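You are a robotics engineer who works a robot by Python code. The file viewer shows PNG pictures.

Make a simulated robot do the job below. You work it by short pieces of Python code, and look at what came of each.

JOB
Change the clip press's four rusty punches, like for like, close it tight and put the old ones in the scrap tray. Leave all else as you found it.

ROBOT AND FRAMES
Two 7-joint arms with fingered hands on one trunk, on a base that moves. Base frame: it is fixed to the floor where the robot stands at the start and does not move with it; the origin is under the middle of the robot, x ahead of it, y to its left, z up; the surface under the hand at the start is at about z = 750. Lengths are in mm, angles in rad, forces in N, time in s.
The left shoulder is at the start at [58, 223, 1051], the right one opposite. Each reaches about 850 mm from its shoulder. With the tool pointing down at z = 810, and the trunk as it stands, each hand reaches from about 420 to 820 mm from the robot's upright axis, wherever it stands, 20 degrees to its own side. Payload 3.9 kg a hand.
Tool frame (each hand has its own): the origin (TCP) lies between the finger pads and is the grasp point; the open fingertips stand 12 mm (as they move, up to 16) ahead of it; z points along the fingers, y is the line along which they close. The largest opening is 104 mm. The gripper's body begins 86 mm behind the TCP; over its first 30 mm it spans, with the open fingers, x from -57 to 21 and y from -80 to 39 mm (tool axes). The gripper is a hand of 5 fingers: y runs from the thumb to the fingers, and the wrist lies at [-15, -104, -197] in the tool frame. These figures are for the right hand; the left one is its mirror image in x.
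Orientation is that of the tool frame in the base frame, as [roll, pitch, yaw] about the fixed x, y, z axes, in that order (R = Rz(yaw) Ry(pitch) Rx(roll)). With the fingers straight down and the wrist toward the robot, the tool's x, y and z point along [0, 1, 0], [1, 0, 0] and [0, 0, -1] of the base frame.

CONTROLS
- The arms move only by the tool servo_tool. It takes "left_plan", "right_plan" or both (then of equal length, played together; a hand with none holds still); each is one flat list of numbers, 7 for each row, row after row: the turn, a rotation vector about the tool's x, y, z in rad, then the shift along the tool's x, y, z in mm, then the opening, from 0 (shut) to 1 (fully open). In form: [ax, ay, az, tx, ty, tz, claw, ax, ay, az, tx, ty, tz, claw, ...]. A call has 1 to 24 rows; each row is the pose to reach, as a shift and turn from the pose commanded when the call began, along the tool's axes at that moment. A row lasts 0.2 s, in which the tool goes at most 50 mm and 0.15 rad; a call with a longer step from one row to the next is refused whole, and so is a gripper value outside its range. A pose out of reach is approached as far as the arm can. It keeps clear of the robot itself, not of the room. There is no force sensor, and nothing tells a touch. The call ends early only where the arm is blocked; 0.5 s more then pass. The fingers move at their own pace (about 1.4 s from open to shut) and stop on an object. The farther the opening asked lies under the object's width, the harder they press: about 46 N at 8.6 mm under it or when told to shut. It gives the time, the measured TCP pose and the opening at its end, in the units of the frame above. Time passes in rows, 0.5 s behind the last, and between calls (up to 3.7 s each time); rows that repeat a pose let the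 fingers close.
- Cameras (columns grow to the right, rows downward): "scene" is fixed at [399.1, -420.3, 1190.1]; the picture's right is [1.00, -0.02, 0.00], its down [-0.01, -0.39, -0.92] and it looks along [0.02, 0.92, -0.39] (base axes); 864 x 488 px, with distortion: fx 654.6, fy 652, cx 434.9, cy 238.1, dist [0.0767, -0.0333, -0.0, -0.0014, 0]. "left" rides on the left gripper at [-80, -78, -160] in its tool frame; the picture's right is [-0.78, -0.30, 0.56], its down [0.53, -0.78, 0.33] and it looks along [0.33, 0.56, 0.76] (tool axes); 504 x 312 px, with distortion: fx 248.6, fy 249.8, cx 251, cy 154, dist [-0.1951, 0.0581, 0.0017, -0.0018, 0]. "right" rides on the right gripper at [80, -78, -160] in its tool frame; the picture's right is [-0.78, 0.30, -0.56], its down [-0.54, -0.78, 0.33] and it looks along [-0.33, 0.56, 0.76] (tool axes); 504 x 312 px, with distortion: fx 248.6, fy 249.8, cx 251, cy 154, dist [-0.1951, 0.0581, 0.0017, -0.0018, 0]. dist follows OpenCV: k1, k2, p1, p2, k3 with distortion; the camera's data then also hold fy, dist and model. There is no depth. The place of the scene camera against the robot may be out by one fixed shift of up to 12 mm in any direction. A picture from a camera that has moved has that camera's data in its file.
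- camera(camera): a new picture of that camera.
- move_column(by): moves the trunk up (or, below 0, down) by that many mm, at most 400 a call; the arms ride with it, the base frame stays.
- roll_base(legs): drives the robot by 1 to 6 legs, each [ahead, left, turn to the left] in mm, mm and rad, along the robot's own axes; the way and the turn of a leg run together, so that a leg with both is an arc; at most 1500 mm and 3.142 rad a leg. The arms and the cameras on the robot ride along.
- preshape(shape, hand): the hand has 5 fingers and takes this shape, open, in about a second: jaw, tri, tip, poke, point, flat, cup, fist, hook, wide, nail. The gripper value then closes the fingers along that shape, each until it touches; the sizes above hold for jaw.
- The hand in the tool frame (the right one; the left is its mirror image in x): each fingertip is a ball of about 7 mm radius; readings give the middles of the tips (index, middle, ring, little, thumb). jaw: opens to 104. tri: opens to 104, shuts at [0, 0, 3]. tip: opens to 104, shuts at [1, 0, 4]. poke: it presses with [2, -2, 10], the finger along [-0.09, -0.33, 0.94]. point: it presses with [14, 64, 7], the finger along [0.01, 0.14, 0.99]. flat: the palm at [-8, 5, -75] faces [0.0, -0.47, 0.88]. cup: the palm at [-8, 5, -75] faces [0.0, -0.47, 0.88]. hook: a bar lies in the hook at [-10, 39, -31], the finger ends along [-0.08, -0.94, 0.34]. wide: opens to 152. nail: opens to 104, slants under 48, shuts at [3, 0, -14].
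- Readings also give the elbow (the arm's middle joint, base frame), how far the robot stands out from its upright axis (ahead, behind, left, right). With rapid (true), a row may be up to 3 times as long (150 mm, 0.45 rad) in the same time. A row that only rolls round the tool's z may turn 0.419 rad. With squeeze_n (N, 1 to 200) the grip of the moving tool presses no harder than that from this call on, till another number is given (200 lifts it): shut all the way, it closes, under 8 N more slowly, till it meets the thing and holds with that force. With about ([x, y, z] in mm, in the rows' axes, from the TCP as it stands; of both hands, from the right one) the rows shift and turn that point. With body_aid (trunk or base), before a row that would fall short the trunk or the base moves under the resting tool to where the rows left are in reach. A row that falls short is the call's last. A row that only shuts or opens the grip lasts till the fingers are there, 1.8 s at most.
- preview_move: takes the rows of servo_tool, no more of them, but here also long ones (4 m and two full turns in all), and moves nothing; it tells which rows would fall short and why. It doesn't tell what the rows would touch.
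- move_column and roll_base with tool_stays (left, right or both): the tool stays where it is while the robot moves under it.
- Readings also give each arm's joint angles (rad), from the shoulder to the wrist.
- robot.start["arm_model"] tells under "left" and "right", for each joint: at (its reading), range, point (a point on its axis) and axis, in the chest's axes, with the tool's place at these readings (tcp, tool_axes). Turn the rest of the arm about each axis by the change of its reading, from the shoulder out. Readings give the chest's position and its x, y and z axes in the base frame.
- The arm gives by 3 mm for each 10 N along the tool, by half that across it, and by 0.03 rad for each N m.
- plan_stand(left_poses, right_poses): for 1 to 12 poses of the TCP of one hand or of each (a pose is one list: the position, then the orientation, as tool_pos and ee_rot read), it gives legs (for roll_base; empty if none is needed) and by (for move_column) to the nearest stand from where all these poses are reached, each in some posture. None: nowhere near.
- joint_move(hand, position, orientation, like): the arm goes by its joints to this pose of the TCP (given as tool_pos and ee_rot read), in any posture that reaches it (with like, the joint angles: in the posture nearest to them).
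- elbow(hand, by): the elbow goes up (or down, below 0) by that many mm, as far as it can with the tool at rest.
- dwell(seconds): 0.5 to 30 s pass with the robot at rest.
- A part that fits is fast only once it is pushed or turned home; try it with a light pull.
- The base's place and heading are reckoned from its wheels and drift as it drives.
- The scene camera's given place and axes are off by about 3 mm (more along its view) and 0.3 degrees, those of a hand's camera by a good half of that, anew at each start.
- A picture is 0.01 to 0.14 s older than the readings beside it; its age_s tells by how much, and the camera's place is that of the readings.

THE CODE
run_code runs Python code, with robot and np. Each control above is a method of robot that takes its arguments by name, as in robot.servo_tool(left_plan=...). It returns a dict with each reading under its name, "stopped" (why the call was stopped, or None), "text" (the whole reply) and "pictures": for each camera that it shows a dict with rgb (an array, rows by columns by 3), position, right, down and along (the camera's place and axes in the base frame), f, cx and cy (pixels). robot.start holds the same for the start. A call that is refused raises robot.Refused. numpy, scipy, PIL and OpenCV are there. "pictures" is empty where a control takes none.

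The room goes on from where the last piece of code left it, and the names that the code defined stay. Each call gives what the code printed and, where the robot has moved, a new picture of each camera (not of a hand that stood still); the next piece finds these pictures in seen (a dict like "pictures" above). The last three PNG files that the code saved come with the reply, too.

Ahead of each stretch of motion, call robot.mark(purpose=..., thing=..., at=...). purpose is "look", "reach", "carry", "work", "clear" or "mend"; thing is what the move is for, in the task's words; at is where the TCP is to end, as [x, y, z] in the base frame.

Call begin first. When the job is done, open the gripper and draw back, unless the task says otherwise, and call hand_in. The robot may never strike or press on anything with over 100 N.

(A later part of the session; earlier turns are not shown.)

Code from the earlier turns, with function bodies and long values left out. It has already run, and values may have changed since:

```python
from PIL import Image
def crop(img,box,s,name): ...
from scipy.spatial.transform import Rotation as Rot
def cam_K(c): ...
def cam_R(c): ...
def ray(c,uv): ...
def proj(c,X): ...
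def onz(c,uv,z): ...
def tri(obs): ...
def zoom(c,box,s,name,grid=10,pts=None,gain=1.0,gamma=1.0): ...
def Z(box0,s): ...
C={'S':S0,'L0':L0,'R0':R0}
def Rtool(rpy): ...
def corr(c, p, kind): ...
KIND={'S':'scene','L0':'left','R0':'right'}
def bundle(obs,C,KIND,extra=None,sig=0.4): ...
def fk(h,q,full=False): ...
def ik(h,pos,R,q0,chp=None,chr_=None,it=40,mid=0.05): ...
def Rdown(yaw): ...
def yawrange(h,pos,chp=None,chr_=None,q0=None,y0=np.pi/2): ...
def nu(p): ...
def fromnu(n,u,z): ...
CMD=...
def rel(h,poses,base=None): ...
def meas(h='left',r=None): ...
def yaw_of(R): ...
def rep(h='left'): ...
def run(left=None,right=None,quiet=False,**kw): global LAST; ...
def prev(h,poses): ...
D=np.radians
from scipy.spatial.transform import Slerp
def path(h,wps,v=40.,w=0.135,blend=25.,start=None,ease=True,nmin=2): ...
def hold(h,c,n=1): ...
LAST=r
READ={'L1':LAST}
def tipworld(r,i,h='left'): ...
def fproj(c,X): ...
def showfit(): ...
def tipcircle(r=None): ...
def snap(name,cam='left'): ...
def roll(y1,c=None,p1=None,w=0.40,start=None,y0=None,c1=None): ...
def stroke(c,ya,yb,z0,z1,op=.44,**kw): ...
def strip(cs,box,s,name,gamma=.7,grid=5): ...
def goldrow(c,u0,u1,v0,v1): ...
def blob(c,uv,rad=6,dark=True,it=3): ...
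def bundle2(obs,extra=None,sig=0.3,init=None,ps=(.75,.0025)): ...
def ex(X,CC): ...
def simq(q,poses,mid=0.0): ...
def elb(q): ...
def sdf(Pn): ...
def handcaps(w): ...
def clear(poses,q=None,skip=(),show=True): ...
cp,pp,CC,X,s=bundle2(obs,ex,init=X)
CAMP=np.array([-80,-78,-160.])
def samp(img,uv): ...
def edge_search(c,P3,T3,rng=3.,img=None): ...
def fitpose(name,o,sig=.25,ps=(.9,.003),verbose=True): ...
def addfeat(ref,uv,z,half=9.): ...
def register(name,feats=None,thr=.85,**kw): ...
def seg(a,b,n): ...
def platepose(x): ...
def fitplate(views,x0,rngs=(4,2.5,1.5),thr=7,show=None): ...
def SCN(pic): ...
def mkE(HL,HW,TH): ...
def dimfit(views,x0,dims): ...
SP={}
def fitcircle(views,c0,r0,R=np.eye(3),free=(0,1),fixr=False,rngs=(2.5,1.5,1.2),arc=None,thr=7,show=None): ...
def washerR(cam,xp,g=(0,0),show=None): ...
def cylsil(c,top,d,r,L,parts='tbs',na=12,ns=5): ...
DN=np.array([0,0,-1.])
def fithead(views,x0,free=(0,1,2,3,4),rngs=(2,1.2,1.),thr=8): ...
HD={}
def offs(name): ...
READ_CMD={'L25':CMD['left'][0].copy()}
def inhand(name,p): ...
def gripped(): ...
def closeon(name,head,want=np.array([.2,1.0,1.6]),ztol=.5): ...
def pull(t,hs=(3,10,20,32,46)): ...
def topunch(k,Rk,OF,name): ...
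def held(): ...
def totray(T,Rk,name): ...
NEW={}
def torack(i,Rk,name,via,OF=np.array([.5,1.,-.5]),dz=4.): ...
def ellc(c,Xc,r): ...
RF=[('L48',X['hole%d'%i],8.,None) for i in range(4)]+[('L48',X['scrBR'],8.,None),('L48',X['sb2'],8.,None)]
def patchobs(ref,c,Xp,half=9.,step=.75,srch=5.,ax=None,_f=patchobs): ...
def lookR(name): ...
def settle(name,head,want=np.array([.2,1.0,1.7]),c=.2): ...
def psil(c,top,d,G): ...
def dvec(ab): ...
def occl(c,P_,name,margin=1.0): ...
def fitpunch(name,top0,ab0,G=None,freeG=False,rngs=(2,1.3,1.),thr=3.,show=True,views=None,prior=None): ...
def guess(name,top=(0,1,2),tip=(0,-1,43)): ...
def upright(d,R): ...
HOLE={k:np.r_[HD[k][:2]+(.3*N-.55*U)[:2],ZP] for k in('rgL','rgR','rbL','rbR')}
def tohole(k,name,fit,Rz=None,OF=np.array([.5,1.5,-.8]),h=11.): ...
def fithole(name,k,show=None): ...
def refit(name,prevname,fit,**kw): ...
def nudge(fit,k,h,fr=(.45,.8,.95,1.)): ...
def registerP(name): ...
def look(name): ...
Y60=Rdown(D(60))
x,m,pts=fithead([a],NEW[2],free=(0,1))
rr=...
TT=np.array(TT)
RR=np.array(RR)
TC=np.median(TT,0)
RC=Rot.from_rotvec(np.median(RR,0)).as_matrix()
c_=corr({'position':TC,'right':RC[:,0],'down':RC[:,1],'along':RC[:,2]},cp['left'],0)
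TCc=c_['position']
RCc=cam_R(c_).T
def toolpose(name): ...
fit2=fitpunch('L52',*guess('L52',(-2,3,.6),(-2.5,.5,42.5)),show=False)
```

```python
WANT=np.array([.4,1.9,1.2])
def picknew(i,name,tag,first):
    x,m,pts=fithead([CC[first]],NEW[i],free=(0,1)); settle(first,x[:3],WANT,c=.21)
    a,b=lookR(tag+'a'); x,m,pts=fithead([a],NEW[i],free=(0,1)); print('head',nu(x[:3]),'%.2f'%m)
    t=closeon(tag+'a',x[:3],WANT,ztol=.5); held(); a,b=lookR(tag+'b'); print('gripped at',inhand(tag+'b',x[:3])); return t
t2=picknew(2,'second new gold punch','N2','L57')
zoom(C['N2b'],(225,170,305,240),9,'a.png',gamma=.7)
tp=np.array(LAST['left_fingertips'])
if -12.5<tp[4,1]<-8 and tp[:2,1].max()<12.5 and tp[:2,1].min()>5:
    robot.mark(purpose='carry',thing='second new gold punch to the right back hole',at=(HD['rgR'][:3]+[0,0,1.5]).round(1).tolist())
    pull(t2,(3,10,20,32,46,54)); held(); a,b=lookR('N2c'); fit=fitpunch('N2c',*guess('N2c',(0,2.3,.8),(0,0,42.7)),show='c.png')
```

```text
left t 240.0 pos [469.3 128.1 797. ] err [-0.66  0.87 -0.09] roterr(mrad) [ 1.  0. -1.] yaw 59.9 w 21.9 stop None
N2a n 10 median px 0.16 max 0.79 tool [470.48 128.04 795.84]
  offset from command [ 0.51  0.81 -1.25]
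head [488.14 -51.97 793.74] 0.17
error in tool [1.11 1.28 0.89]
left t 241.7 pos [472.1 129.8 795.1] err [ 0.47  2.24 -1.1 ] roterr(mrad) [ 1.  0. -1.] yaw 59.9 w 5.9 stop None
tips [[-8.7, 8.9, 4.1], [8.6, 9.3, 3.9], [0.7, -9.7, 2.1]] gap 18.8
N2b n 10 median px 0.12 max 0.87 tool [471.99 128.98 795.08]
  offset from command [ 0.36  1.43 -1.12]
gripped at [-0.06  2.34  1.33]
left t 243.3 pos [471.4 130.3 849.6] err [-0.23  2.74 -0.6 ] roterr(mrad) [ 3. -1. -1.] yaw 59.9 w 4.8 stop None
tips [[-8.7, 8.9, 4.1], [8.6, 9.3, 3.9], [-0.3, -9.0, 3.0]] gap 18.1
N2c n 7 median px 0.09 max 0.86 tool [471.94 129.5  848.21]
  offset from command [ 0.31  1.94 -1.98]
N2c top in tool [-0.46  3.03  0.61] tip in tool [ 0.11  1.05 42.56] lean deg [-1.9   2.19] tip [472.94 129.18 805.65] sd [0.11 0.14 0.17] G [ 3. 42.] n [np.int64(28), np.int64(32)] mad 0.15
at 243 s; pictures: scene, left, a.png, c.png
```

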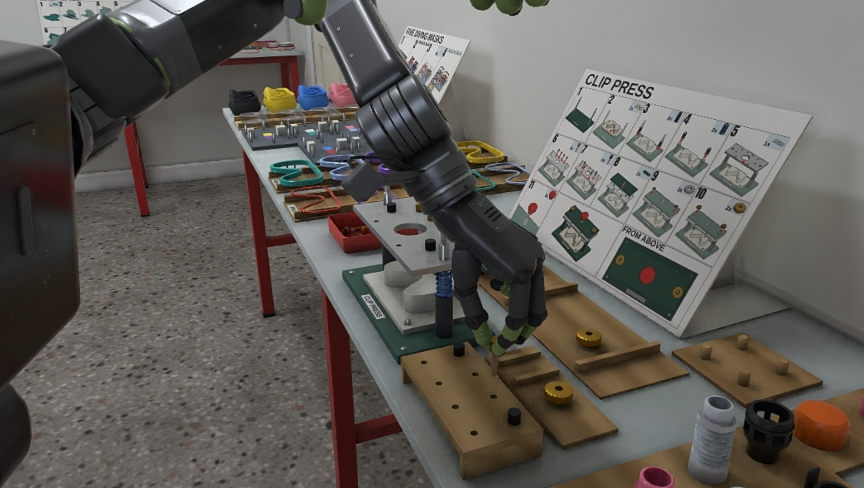

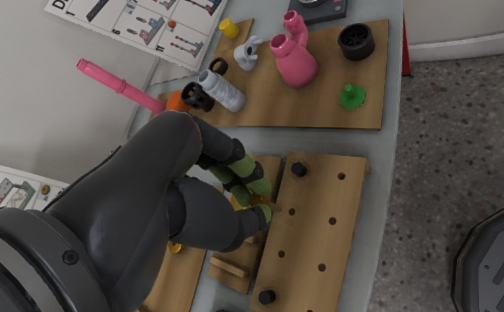

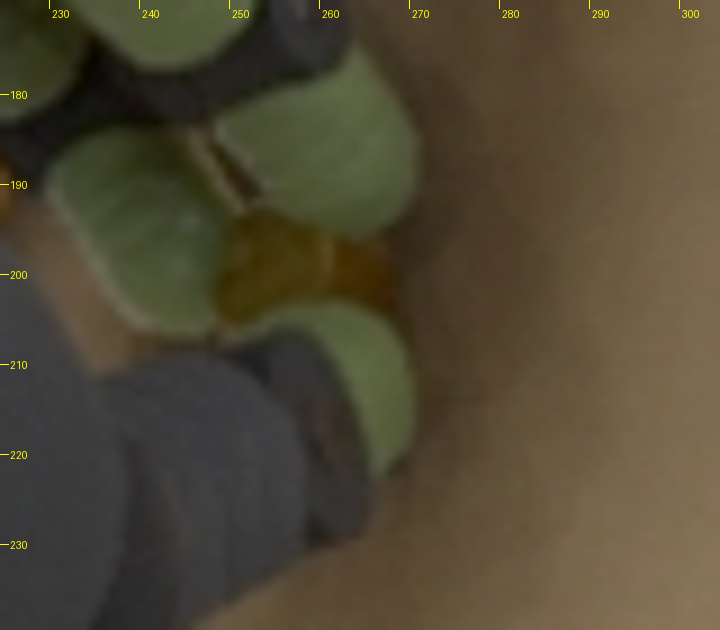

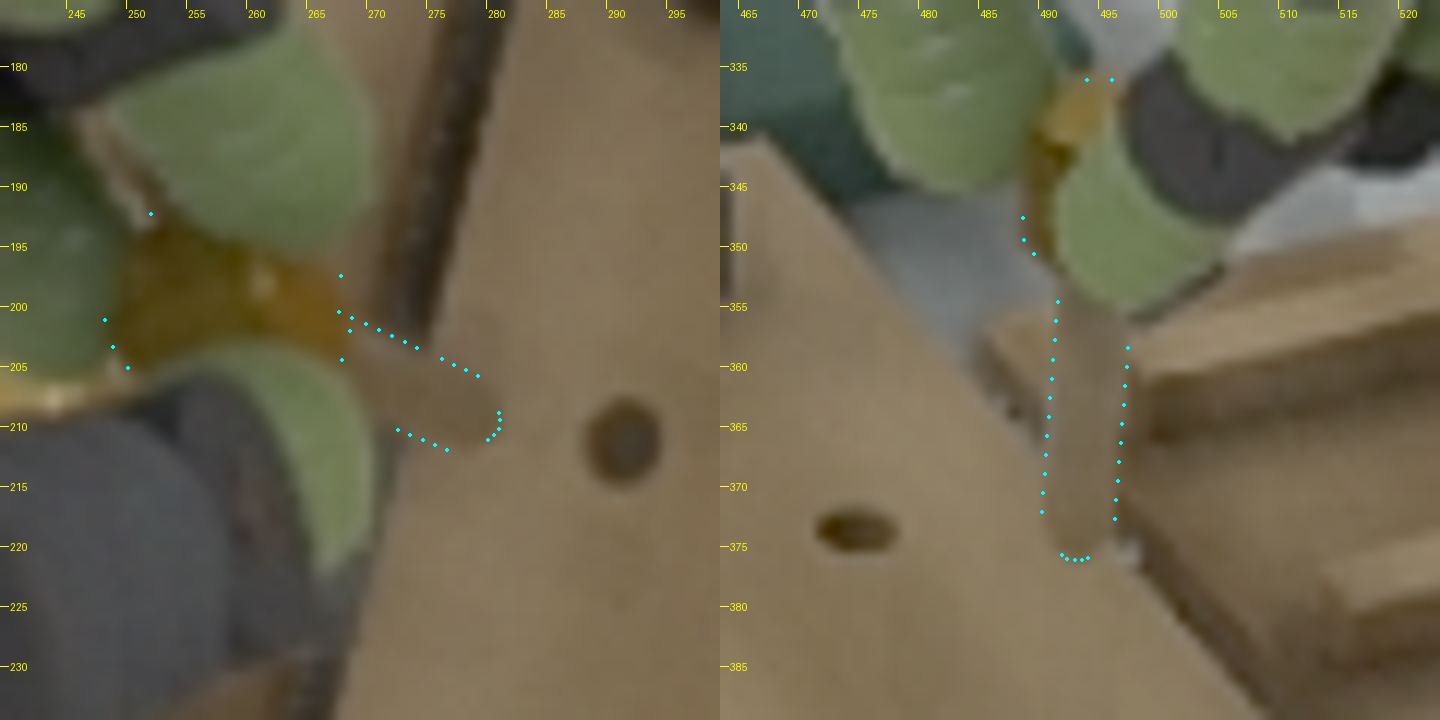

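```python
HOLE['rgR'][:2]=[432.77,368.85]; HOLE['rbR'][:2]=[376.05,319.9]; HOLE['rbL'][:2]=[344.22,402.5]
def soft(fit,k=.65):
    d=fit[1]*k+DN*(1-k); return fit[0],d/np.linalg.norm(d),fit[2]
ps=tohole('rgR','N2c',soft(fit),Rz=D(18),OF=np.array([.6,2.2,-.7]),h=10); r=run(left=ps); held()
a,b=look('N2d'); fit2=refit('N2d','N2c',fit,show='a.png'); hh=fithole('N2d','rgR',show=['b.png']); print('tip-hole',fit2[2]-hh)
```

```text
rows 12 q_end [-0.2   1.51  0.63  2.17  1.44 -1.18  0.39] elbow [  70.  551. 1038.] max ik err 0.0 [(('index', 'plates'), 49, 10), (('thumb', 'plates'), 54, 10), (('index', 'studR'), 62, 6), (('thumb', 'studR'), 62, 5), (('index2', 'studR'), 69, 10)]
tip clearance {'plates': 10, 'studR': 23}
left t 246.7 pos [430.5 368.2 919.7] err [ 0.58  0.72 -0.91] roterr(mrad) [ 2.  2. -3.] yaw 77.8 w 3.4 stop None
tips [[-8.7, 8.9, 4.1], [9.9, 7.7, 3.4], [1.2, -9.2, 2.8]] gap 17.5
N2d n 16 median px 0.17 max 1.56 tool [430.29 368.59 919.41]
  offset from command [ 0.37  1.11 -1.2 ]
expected tip [432.44 367.82 876.9 ] lean [-1.01  0.44]
N2d top in tool [-0.95  2.86  0.92] tip in tool [ 0.29 -0.27 42.78] lean deg [-2.34  1.66] tip [431.2  368.26 876.63] sd [0.13 0.13 0.23] G [ 3. 42.] n [np.int64(32), np.int64(38)] mad 0.17
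hole rgR [432.68 368.43 867.4 ] moved [-0.09 -0.42  0.  ] mad 0.09 37
tip-hole [-1.48 -0.16  9.23]
at 247 s; pictures: scene, left, a.png, b.png
```

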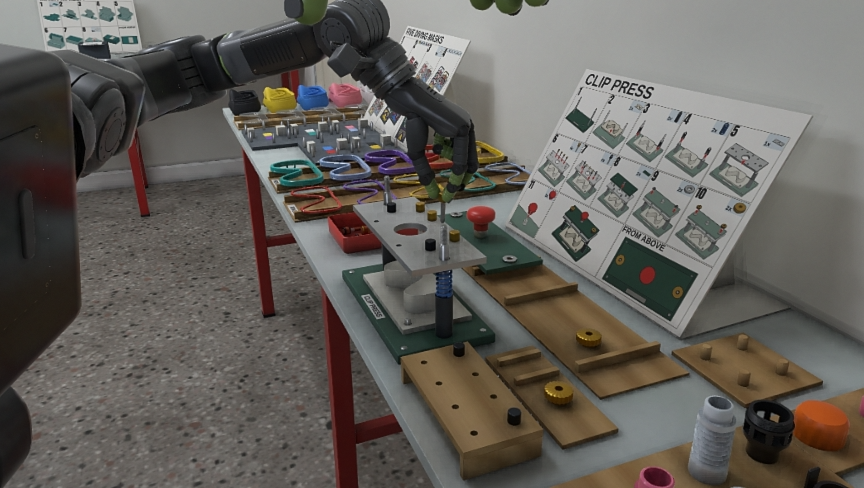

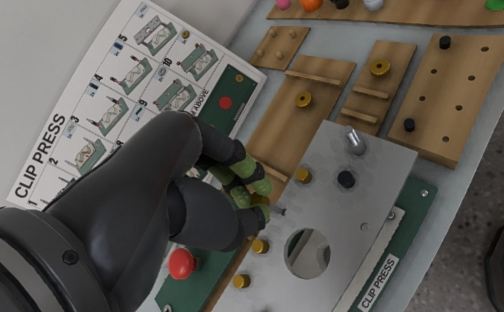

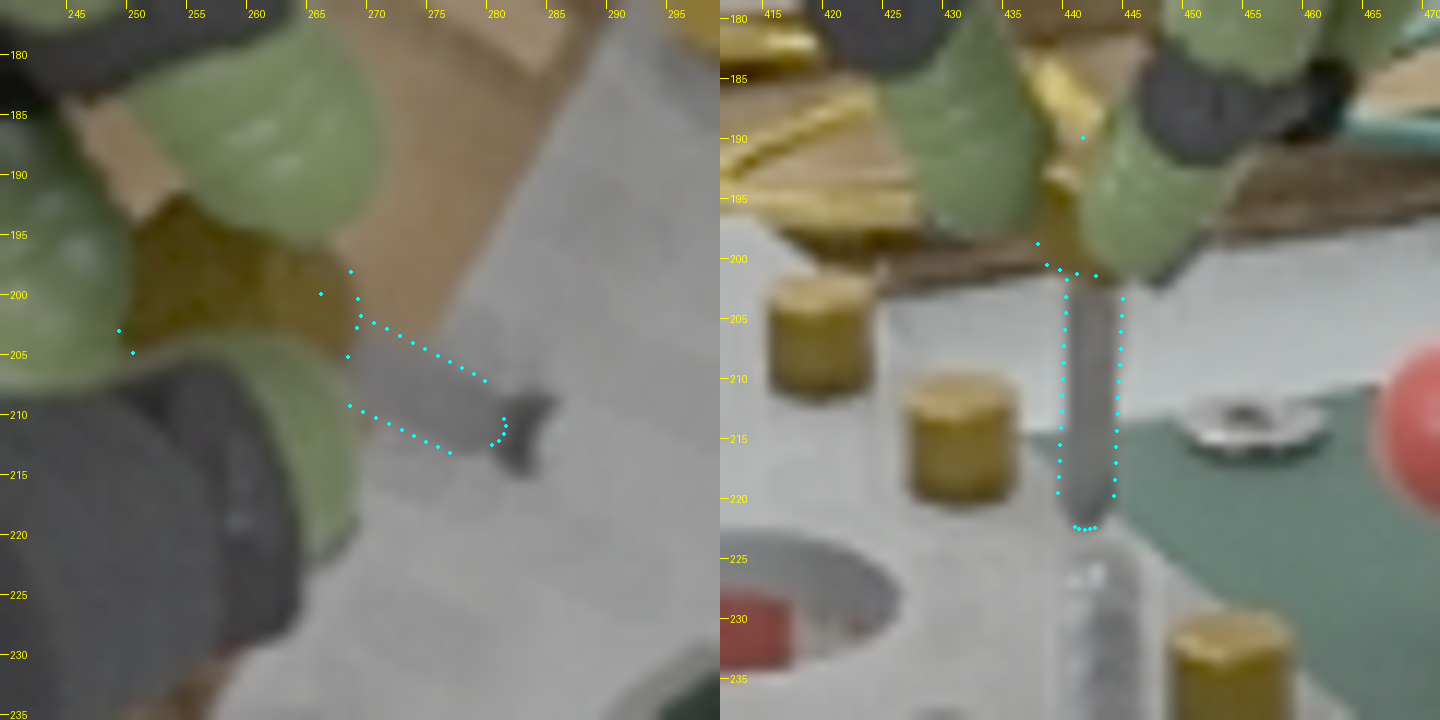

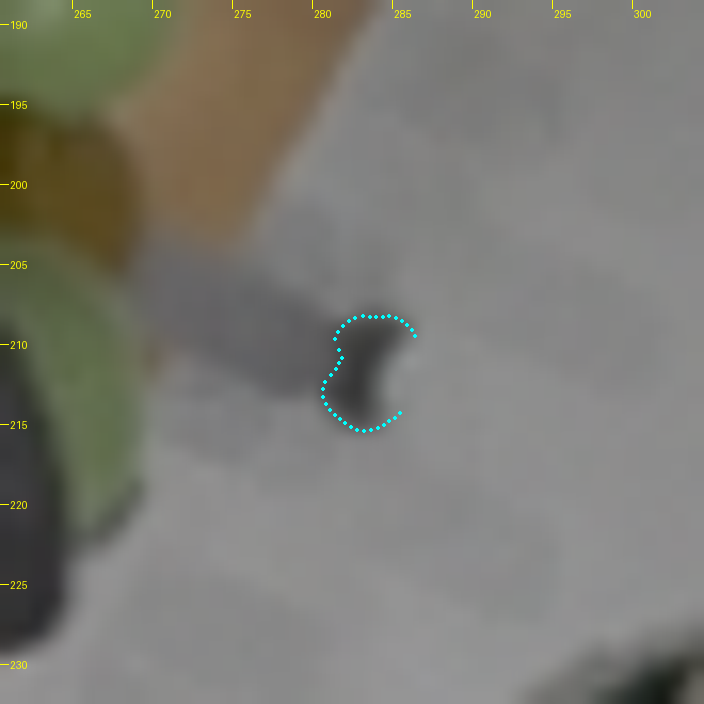

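```python
def enter(name,fit,k,depth=5.,kk=.8):
    tp,tR=toolpose(name); tipt=tR.T@(fit[2]-tp); p0,R0_=CMD['left']; R1=upright(soft(fit,kk)[1],R0_)
    tip0=p0+R0_@tipt; e=HOLE[k]-fit[2]; h=-e[2]; sl=Slerp([0,1],Rot.from_matrix([R0_,R1])); ps=[]
    for f,z in((.55,h*.72),(1,h*.45),(1,h*.25),(1,.8),(1,-1.2),(1,-depth*.62),(1,-depth)):
        R=sl(f).as_matrix(); tip=tip0+np.r_[e[:2]*f,z-h]; ps.append((tip-R@tipt,R,0.))
    run(left=ps); held()
HOLE['rgR'][:2]=[432.72,368.55]
robot.mark(purpose='work',thing='second new gold punch into the right back hole',at=(CMD['left'][0]-[0,0,39]).round(1).tolist())
enter('N2d',fit2,'rgR'); a,b=look('N2e'); fit3=refit('N2e','N2d',fit2,show='a.png'); print('tip-hole',fit3[2]-HOLE['rgR'],'top-hole',fit3[0]-HOLE['rgR'])
```

```text
left t 248.4 pos [431.8 370.8 906.2] err [ 1.75  2.04 -0.1 ] roterr(mrad) [ 1. -1. -0.] yaw 77.9 w 3.4 stop None
tips [[-8.7, 8.9, 4.1], [9.4, 7.6, 3.2], [-0.2, -8.5, 2.6]] gap 16.8
N2e n 15 median px 0.14 max 0.30 tool [431.08 371.13 905.25]
  offset from command [ 1.03  2.37 -1.05]
expected tip [433.44 369.71 862.56] lean [-0.39  0.2 ]
N2e top in tool [-1.7   2.35  0.77] tip in tool [-0.67 -0.43 42.66] lean deg [ 0.02 -0.17] tip [433.07 368.82 862.69] sd [0.22 0.2  0.26] G [ 3. 42.] n [np.int64(31), np.int64(36)] mad 0.26
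tip-hole [ 0.35  0.27 -4.71] top-hole [ 0.34  0.4  37.29]
at 248 s; pictures: scene, left, a.png
```

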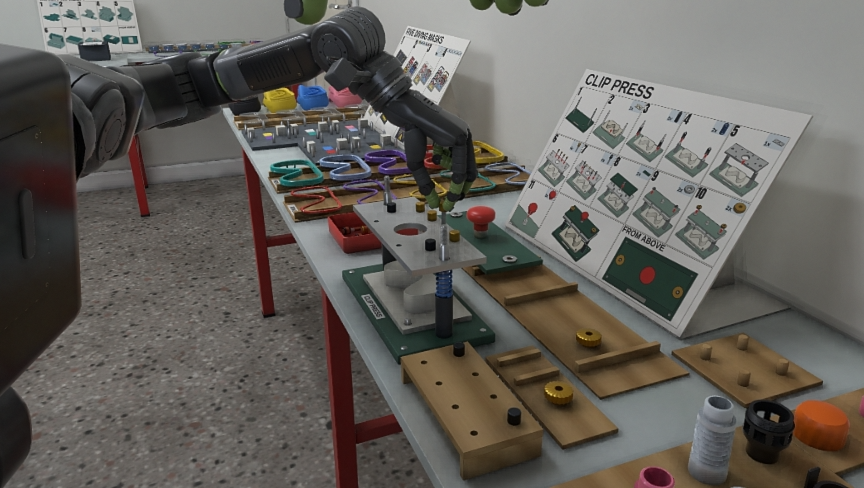

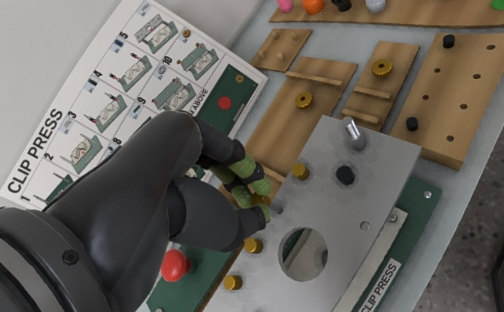

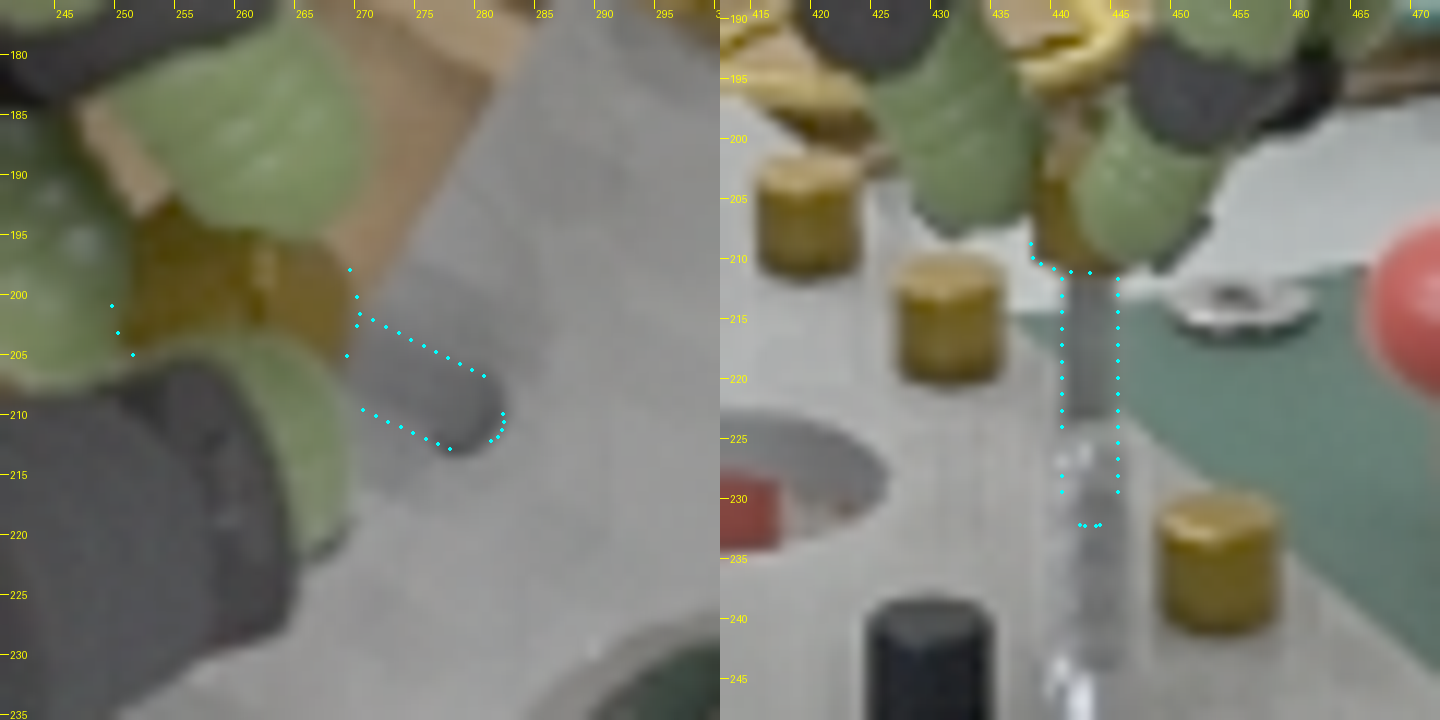

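```python
def home(fit,k,name,tag):
    p0,R=CMD['left']; e=HOLE[k]-fit[0]; dz=fit[0][2]-878.3-2.0
    run(left=[(p0+[e[0]*f,e[1]*f,-dz*f],R,0.) for f in(.15,.38,.62,.82,.94,1.)])
    robot.mark(purpose='clear',thing=name,at=(CMD['left'][0]+[0,0,60]).round(1).tolist())
    run(left=hold('left',.24)); a,b=look(tag)
    x_,m,pts=fithead([a,b],np.r_[HOLE[k][:2],878.3,6.25,10.9],free=(0,1,2)); print('seated head',x_[:3],HOLE[k],m)
    u=proj(b,HOLE[k]).astype(int); zoom(SP[tag],(u[0]-35,u[1]-35,u[0]+35,u[1]+25),10,'c.png',gamma=.6); zoom(C[tag],(230,170,300,240),9,'b.png',gamma=.6)
    return abs(x_[2]-878.3)<.9
ok=home(fit3,'rgR','second new gold punch','N2f')
if ok:
    Y50=Rdown(D(50)); p0=CMD['left'][0]
    ps=torack(3,Y50,'far new black punch',[(p0+[0,0,62],None,.24),(fromnu(505,30,950),Y60,.24)],OF=np.array([.5,1.2,-1.2]))
    print(prev('left',ps)[:200])
    r=run(left=ps); print(r['left_joint angles']); a,b=lookR('N3')
    x,m,pts=fithead([a],NEW[3],free=(0,1)); print(nu(x[:3]),inhand('N3',x[:3]))
```

```text
left t 249.9 pos [429.5 370.1 882.1] err [-0.21  1.73  0.19] roterr(mrad) [ 1. -1. -0.] yaw 77.9 w 3.4 stop None
left t 251.7 pos [429.3 369.9 882.4] err [-0.41  1.53  0.49] roterr(mrad) [ 1. -1. -0.] yaw 77.9 w 25.3 stop None
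N2f n 14 median px 0.19 max 0.62 tool [429.72 370.2  880.62]
  offset from command [ 0.01  1.83 -1.29]
seated head [431.95 368.2  879.35] [432.72 368.55 867.4 ] 0.17650695944901573
at 252 s; pictures: scene, left, c.png, b.png
```

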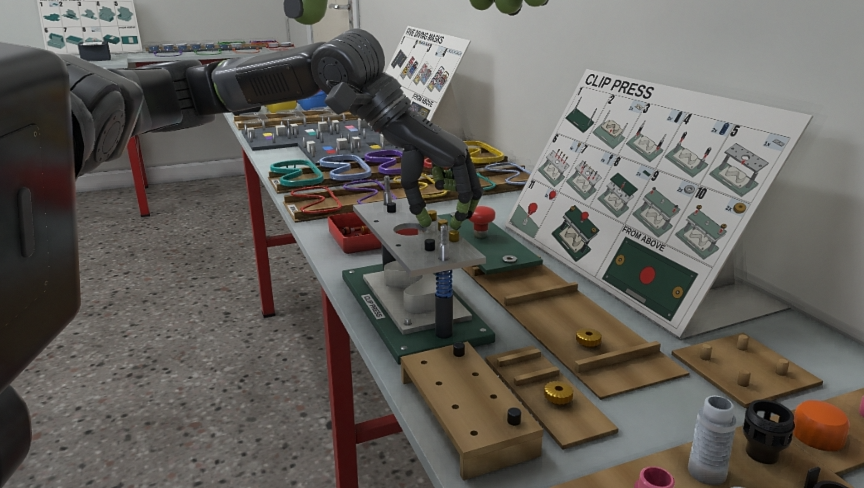

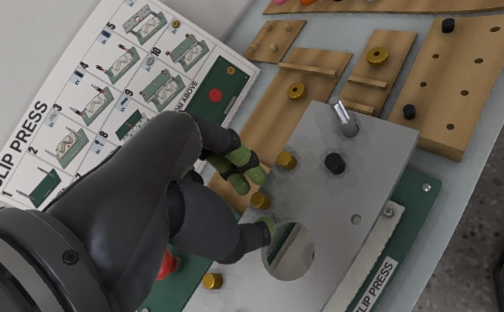

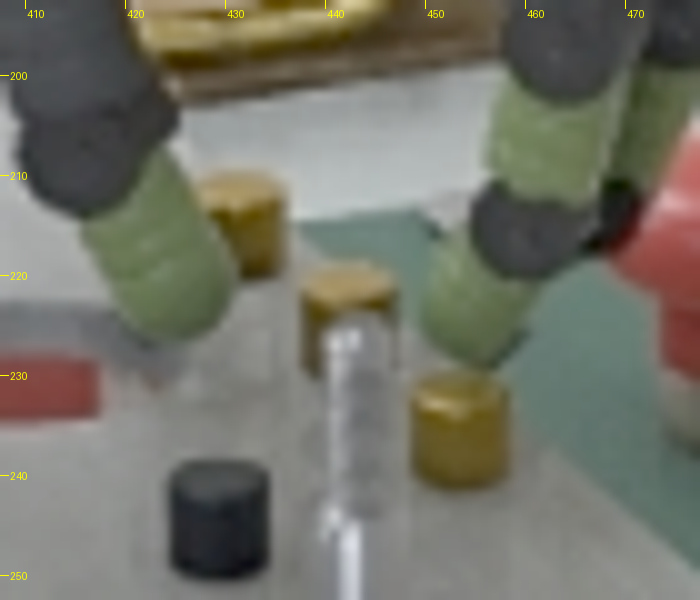

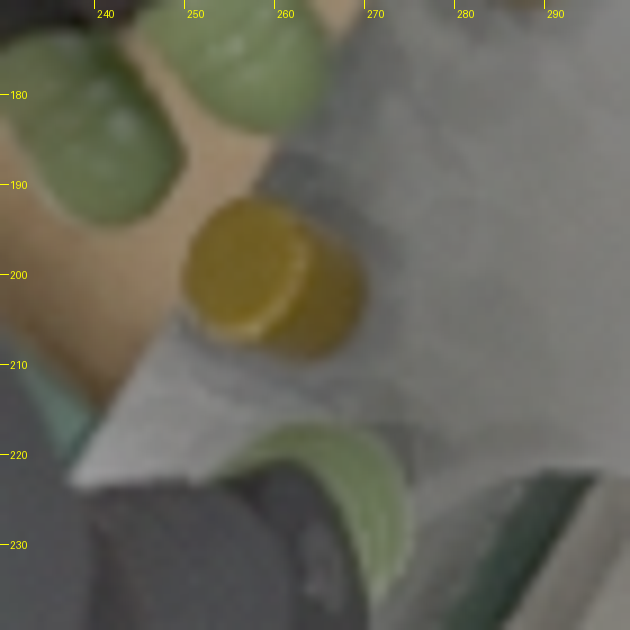

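```python
sc=robot.camera(camera='scene')['pictures']['scene']; lf=robot.camera(camera='left')['pictures']['left']
Image.fromarray(sc['rgb']).resize((1728,976),Image.LANCZOS).save('sc.png'); Image.fromarray(lf['rgb']).resize((1512,936),Image.LANCZOS).save('lf.png')
```

```text
at 252 s; pictures: sc.png, lf.png
```

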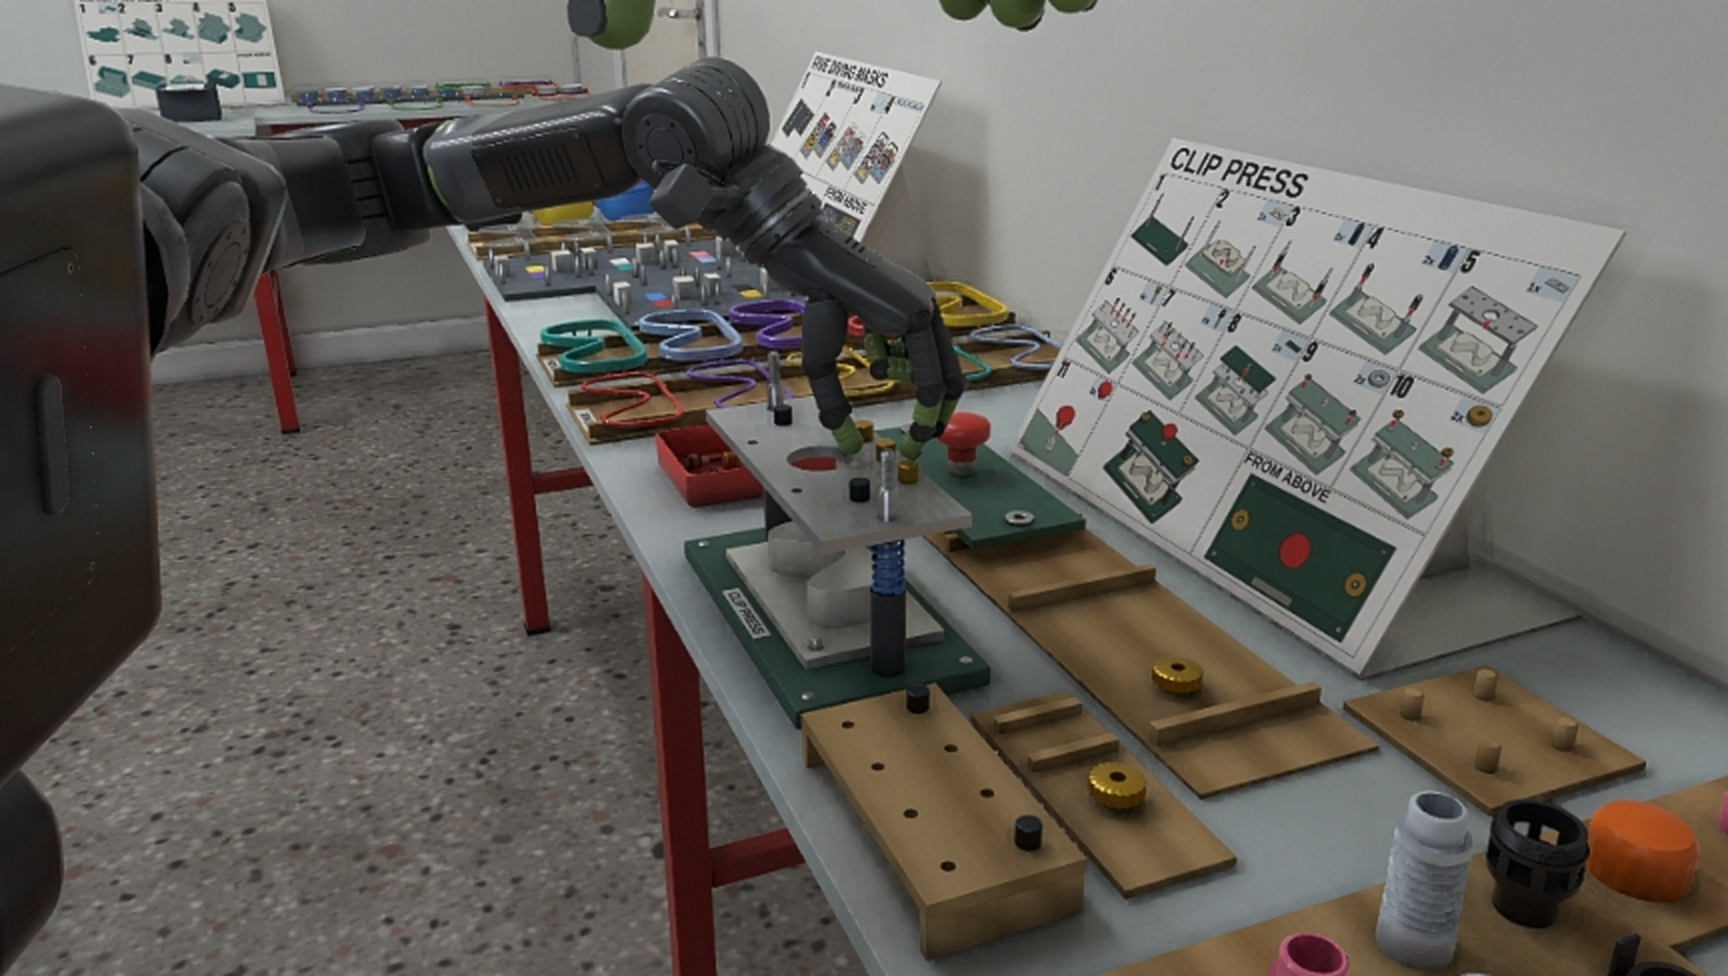

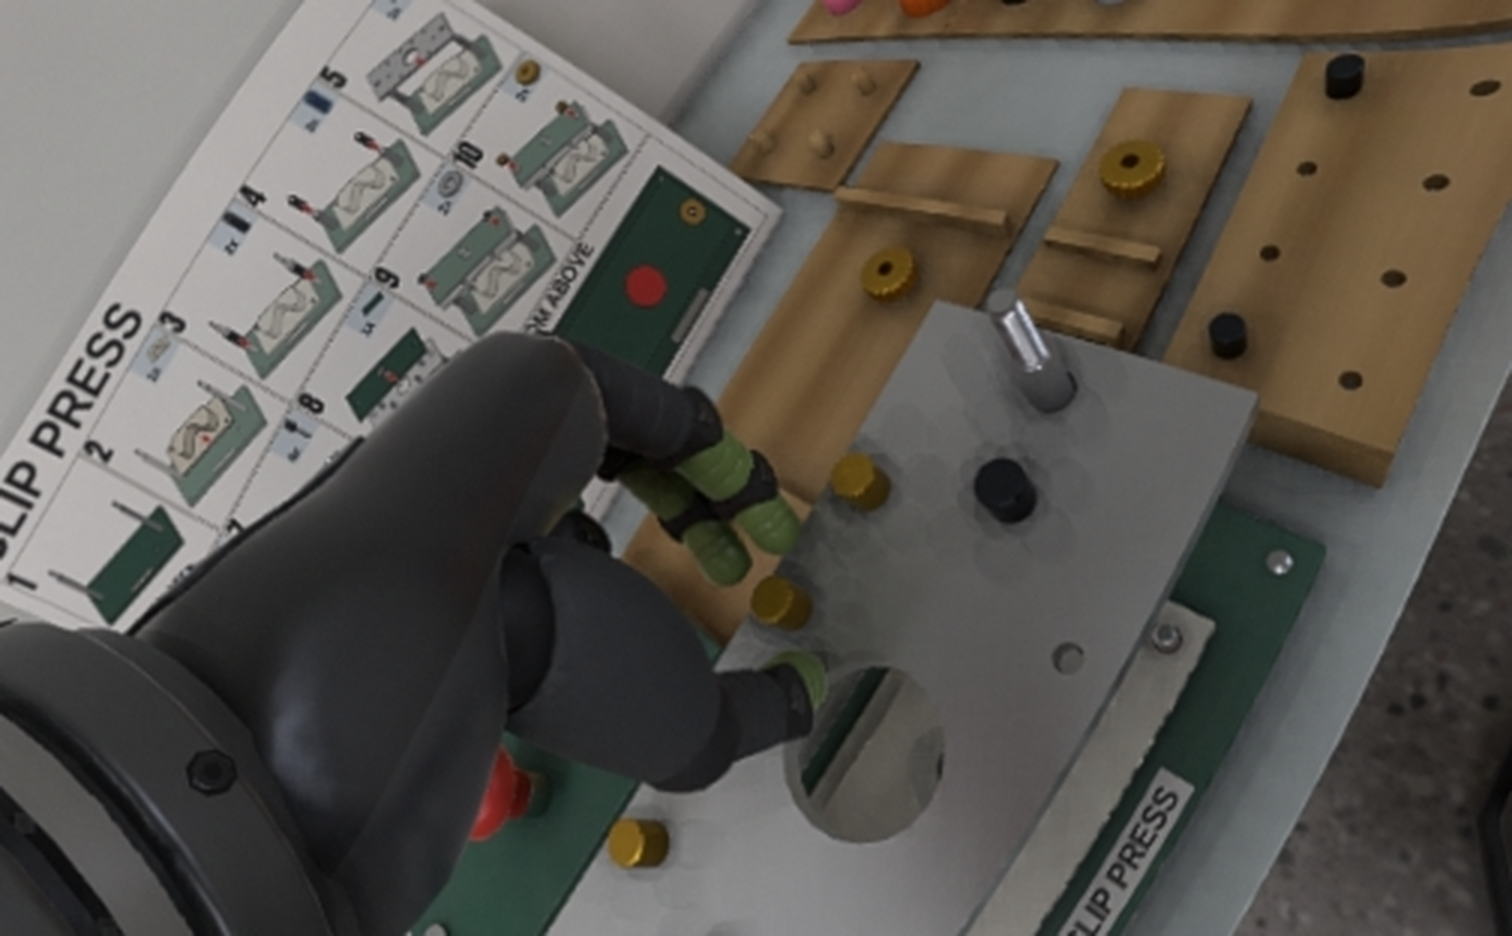

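```python
p0=CMD['left'][0].copy()
ps=torack(3,Rdown(D(50)),'far new black punch',[(p0+[0,0,62],None,.24),(fromnu(505,30,950),Y60,.24)],OF=np.array([.5,1.2,-1.2]))
print(len(ps)); 
```

```text
rows 14 q_end [-0.94  2.54  0.81  2.03  1.06 -0.51  1.04] elbow [ 311.  398. 1162.] max ik err 2.6 [(('index', 'plates'), 31, 0), (('thumb', 'plates'), 33, 0), (('thumb', 'studR'), 41, 3), (('index', 'studR'), 45, 3), (('index2', 'plates'), 53, 0)]
14
at 252 s; pictures: none, as the robot has not moved
```

```python
r=prev('left',ps)
print(r)
```

```text
every row is in reach
left fingertips at the last pose, as now bent (base frame): [[497.0, 69.0, 796.0], [508.0, 83.0, 797.0], [498.0, 112.0, 856.0], [505.0, 122.0, 863.0], [472.0, 102.0, 797.0]]
at 252 s; pictures: scene
```

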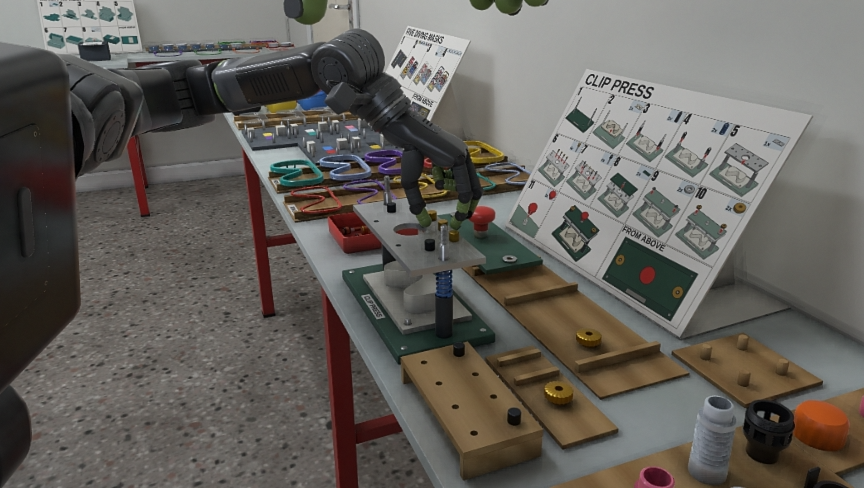

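```python
run(left=ps); a,b=lookR('N3')
x,m,pts=fithead([a],NEW[3],free=(0,1)); print(x,m,inhand('N3',x[:3])); print(LAST['left_joint angles'])
zoom(C['N3'],(220,150,310,240),9,'b.png',gamma=.6)
```

```text
left t 255.6 pos [487.  89. 800.] err [ 0.08  1.8  -0.45] roterr(mrad) [1. 1. 3.] yaw 50.2 w 23.7 stop None
N3 n 5 median px 0.05 max 0.12 tool [488.22  88.41 799.57]
  offset from command [ 1.3   1.2  -0.88]
[488.1   88.21 793.75   6.25  10.9 ] 0.19613665810095054 [-0.23  0.04  5.82]
[-0.991, 2.492, 0.871, 2.033, 1.07, -0.557, 0.993]
at 256 s; pictures: scene, left, b.png
```

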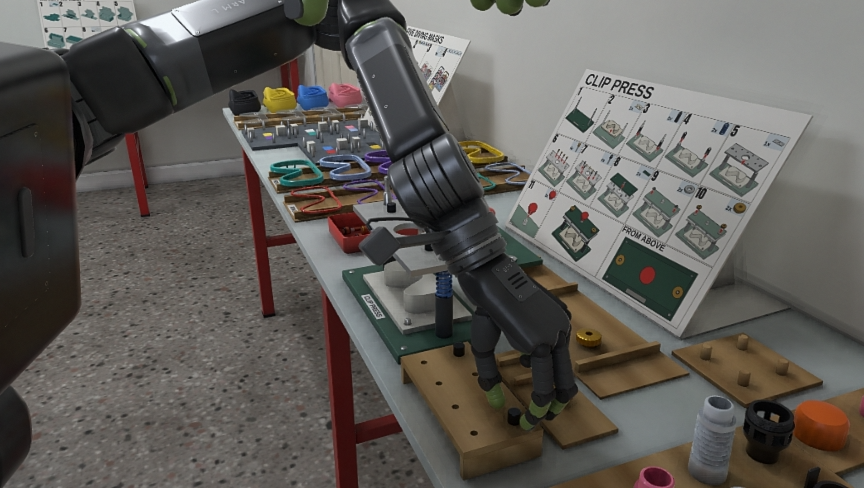

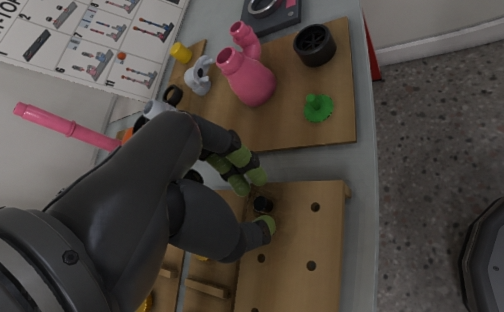

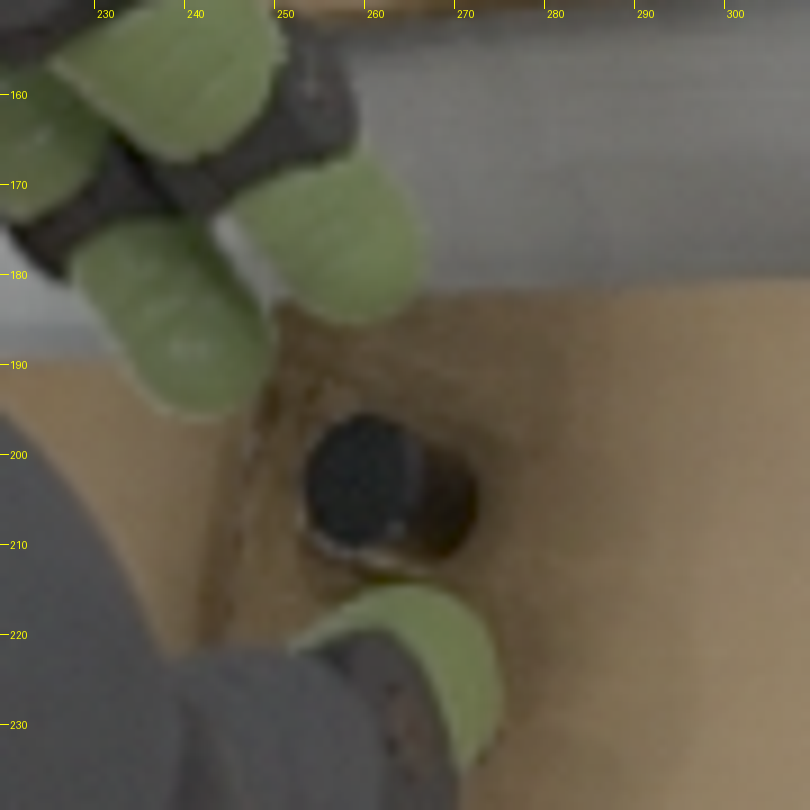

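```python
t2=picknew(3,'far new black punch','N3','N3'); print(t2)
zoom(C['N3b'],(220,150,310,240),9,'b.png',gamma=.6)
```

```text
left t 256.7 pos [486.3  89.1 795.9] err [1.21 1.18 0.07] roterr(mrad) [1. 1. 3.] yaw 50.2 w 22.6 stop None
N3a n 7 median px 0.09 max 0.29 tool [485.81  88.82 795.91]
  offset from command [0.72 0.9  0.08]
head [487.04 -94.07 793.75] 0.37
error in tool [0.56 0.36 0.96]
left t 258.4 pos [485.8  88.9 795.4] err [0.07 0.79 0.53] roterr(mrad) [1. 1. 3.] yaw 50.2 w 5.4 stop None
tips [[-8.4, 8.0, 4.2], [9.3, 11.0, 2.7], [0.4, -8.9, 2.7]] gap 18.4
N3b n 7 median px 0.07 max 0.53 tool [485.98  88.88 794.02]
  offset from command [ 0.25  0.77 -0.84]
gripped at [0.8  2.17 0.27]
[485.73  88.11 794.87]
at 258 s; pictures: scene, left, b.png
```

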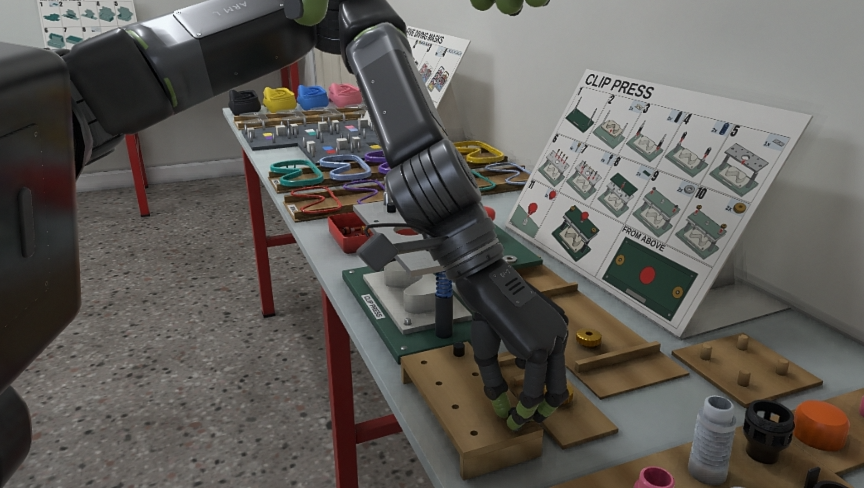

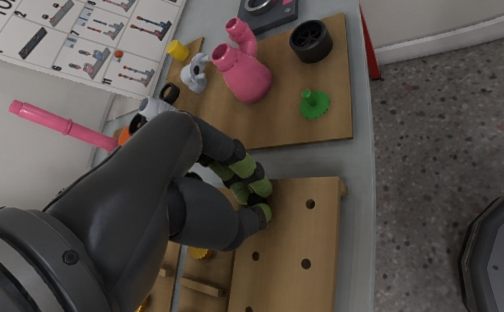

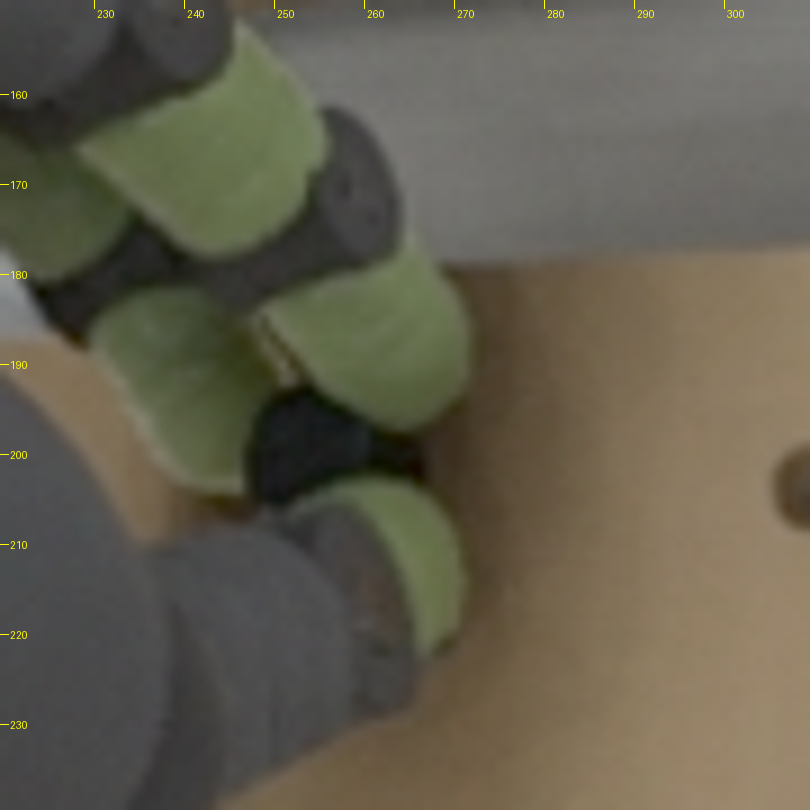

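```python
robot.mark(purpose='carry',thing='far new black punch',at=(HOLE['rbL']+[0,0,13]).round(1).tolist())
pull(t2,(3,10,20,32,46,54)); held(); lookR('N3c')
fit=fitpunch('N3c',*guess('N3c',(0,2.3,.5),(0,0,42.5)))
```

```text
left t 260.1 pos [485.9  90.4 849.9] err [0.17 2.29 1.03] roterr(mrad) [ 3. -0.  3.] yaw 50.2 w 6.4 stop None
tips [[-7.7, 7.8, 4.0], [8.2, 11.0, 4.8], [-0.2, -8.8, 2.0]] gap 18.2
N3c n 5 median px 0.11 max 0.36 tool [486.53  89.19 849.56]
  offset from command [0.81 1.07 0.69]
N3c top in tool [ 1.07  2.83 -0.17] tip in tool [ 0.45  1.17 41.79] lean deg [-2.17  0.88] tip [487.8   88.83 807.77] sd [0.11 0.17 0.17] G [ 3. 42.] n [np.int64(28), np.int64(28)] mad 0.14
at 260 s; pictures: scene, left, fit.png
```

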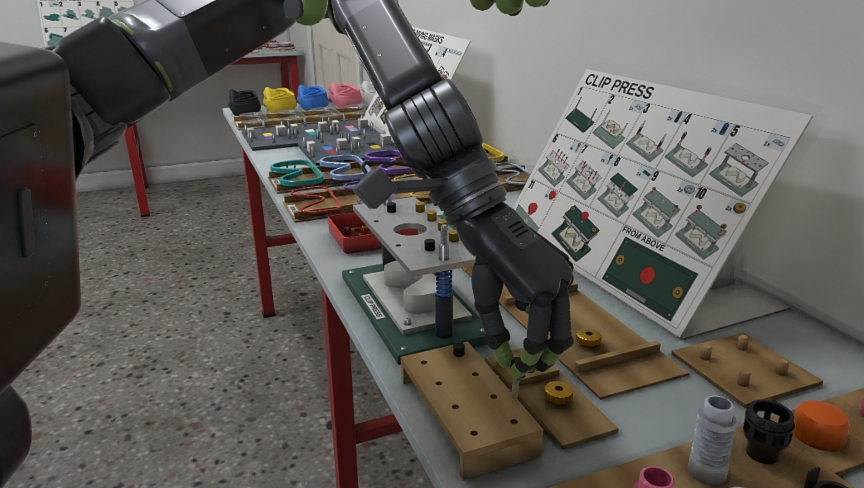

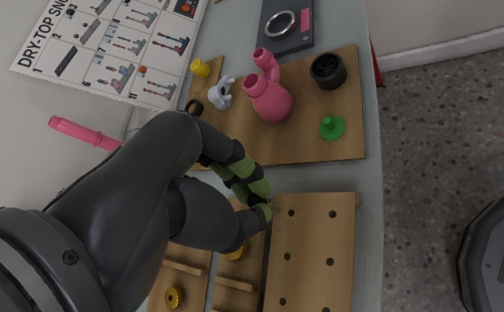

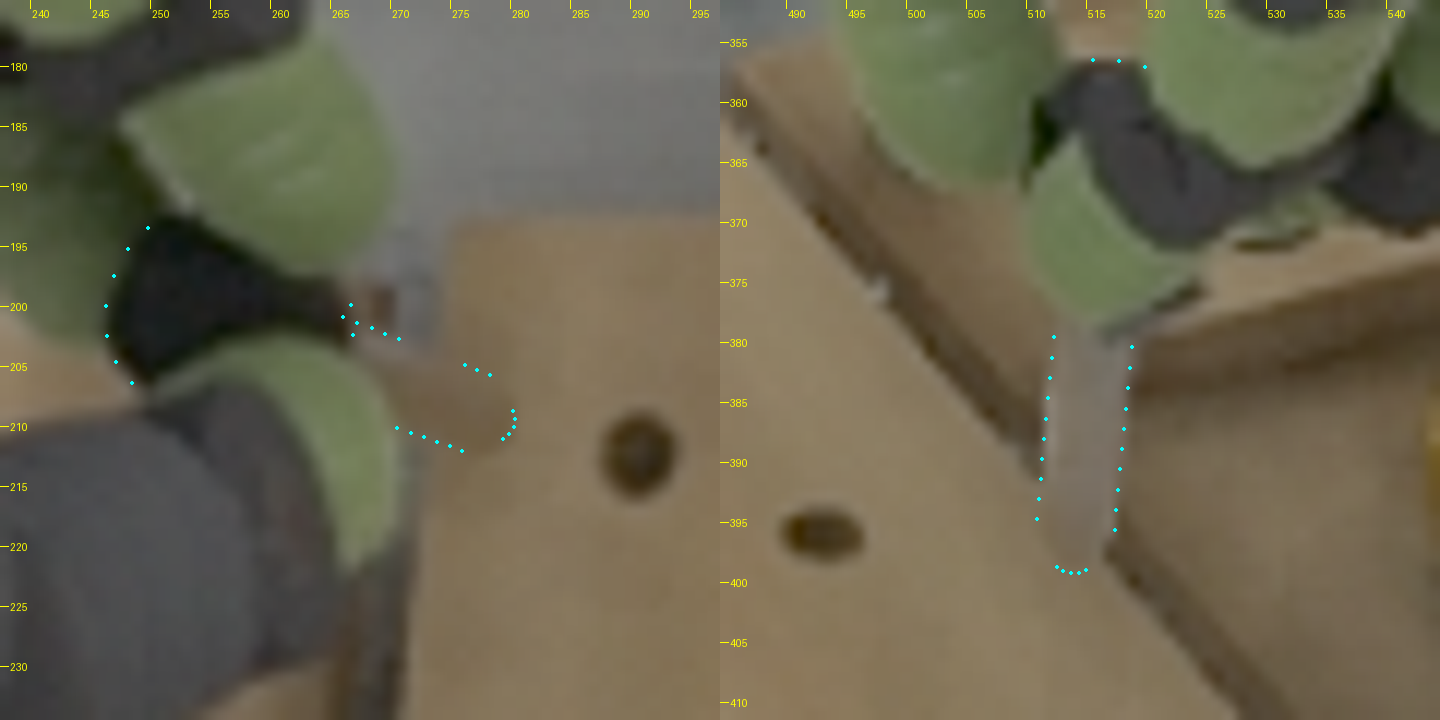

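```python
ps=tohole('rbL','N3c',soft(fit),Rz=D(20),OF=np.array([.5,1.8,-.7]),h=10)
print([ (nu(p).round(0).tolist()) for p,_,_ in ps]); print(prev('left',ps))
```

```text
rows 15 q_end [-0.19  1.1   0.96  2.28  1.52 -1.59  0.03] elbow [ 21. 523. 921.] max ik err 0.0 [(('index', 'plates'), 48, 13), (('thumb', 'plates'), 54, 13), (('ring', 'studL'), 56, 13), (('thumb', 'studL'), 58, 13), (('ring2', 'studL'), 59, 13)]
tip clearance {'plates': 10, 'studR': 28}
[[485.0, -93.0, 867.0], [484.0, -87.0, 902.0], [482.0, -57.0, 921.0], [480.0, -25.0, 936.0], [478.0, 8.0, 951.0], [476.0, 42.0, 963.0], [473.0, 78.0, 968.0], [471.0, 114.0, 969.0], [469.0, 150.0, 969.0], [467.0, 186.0, 969.0], [465.0, 222.0, 970.0], [463.0, 250.0, 956.0], [463.0, 250.0, 931.0], [463.0, 250.0, 920.0], [463.0, 250.0, 920.0]]
every row is in reach
left fingertips at the last pose, as now bent (base frame): [[346.0, 392.0, 915.0], [355.0, 406.0, 915.0], [344.0, 428.0, 984.0], [347.0, 439.0, 990.0], [333.0, 405.0, 917.0]]
at 260 s; pictures: scene
```

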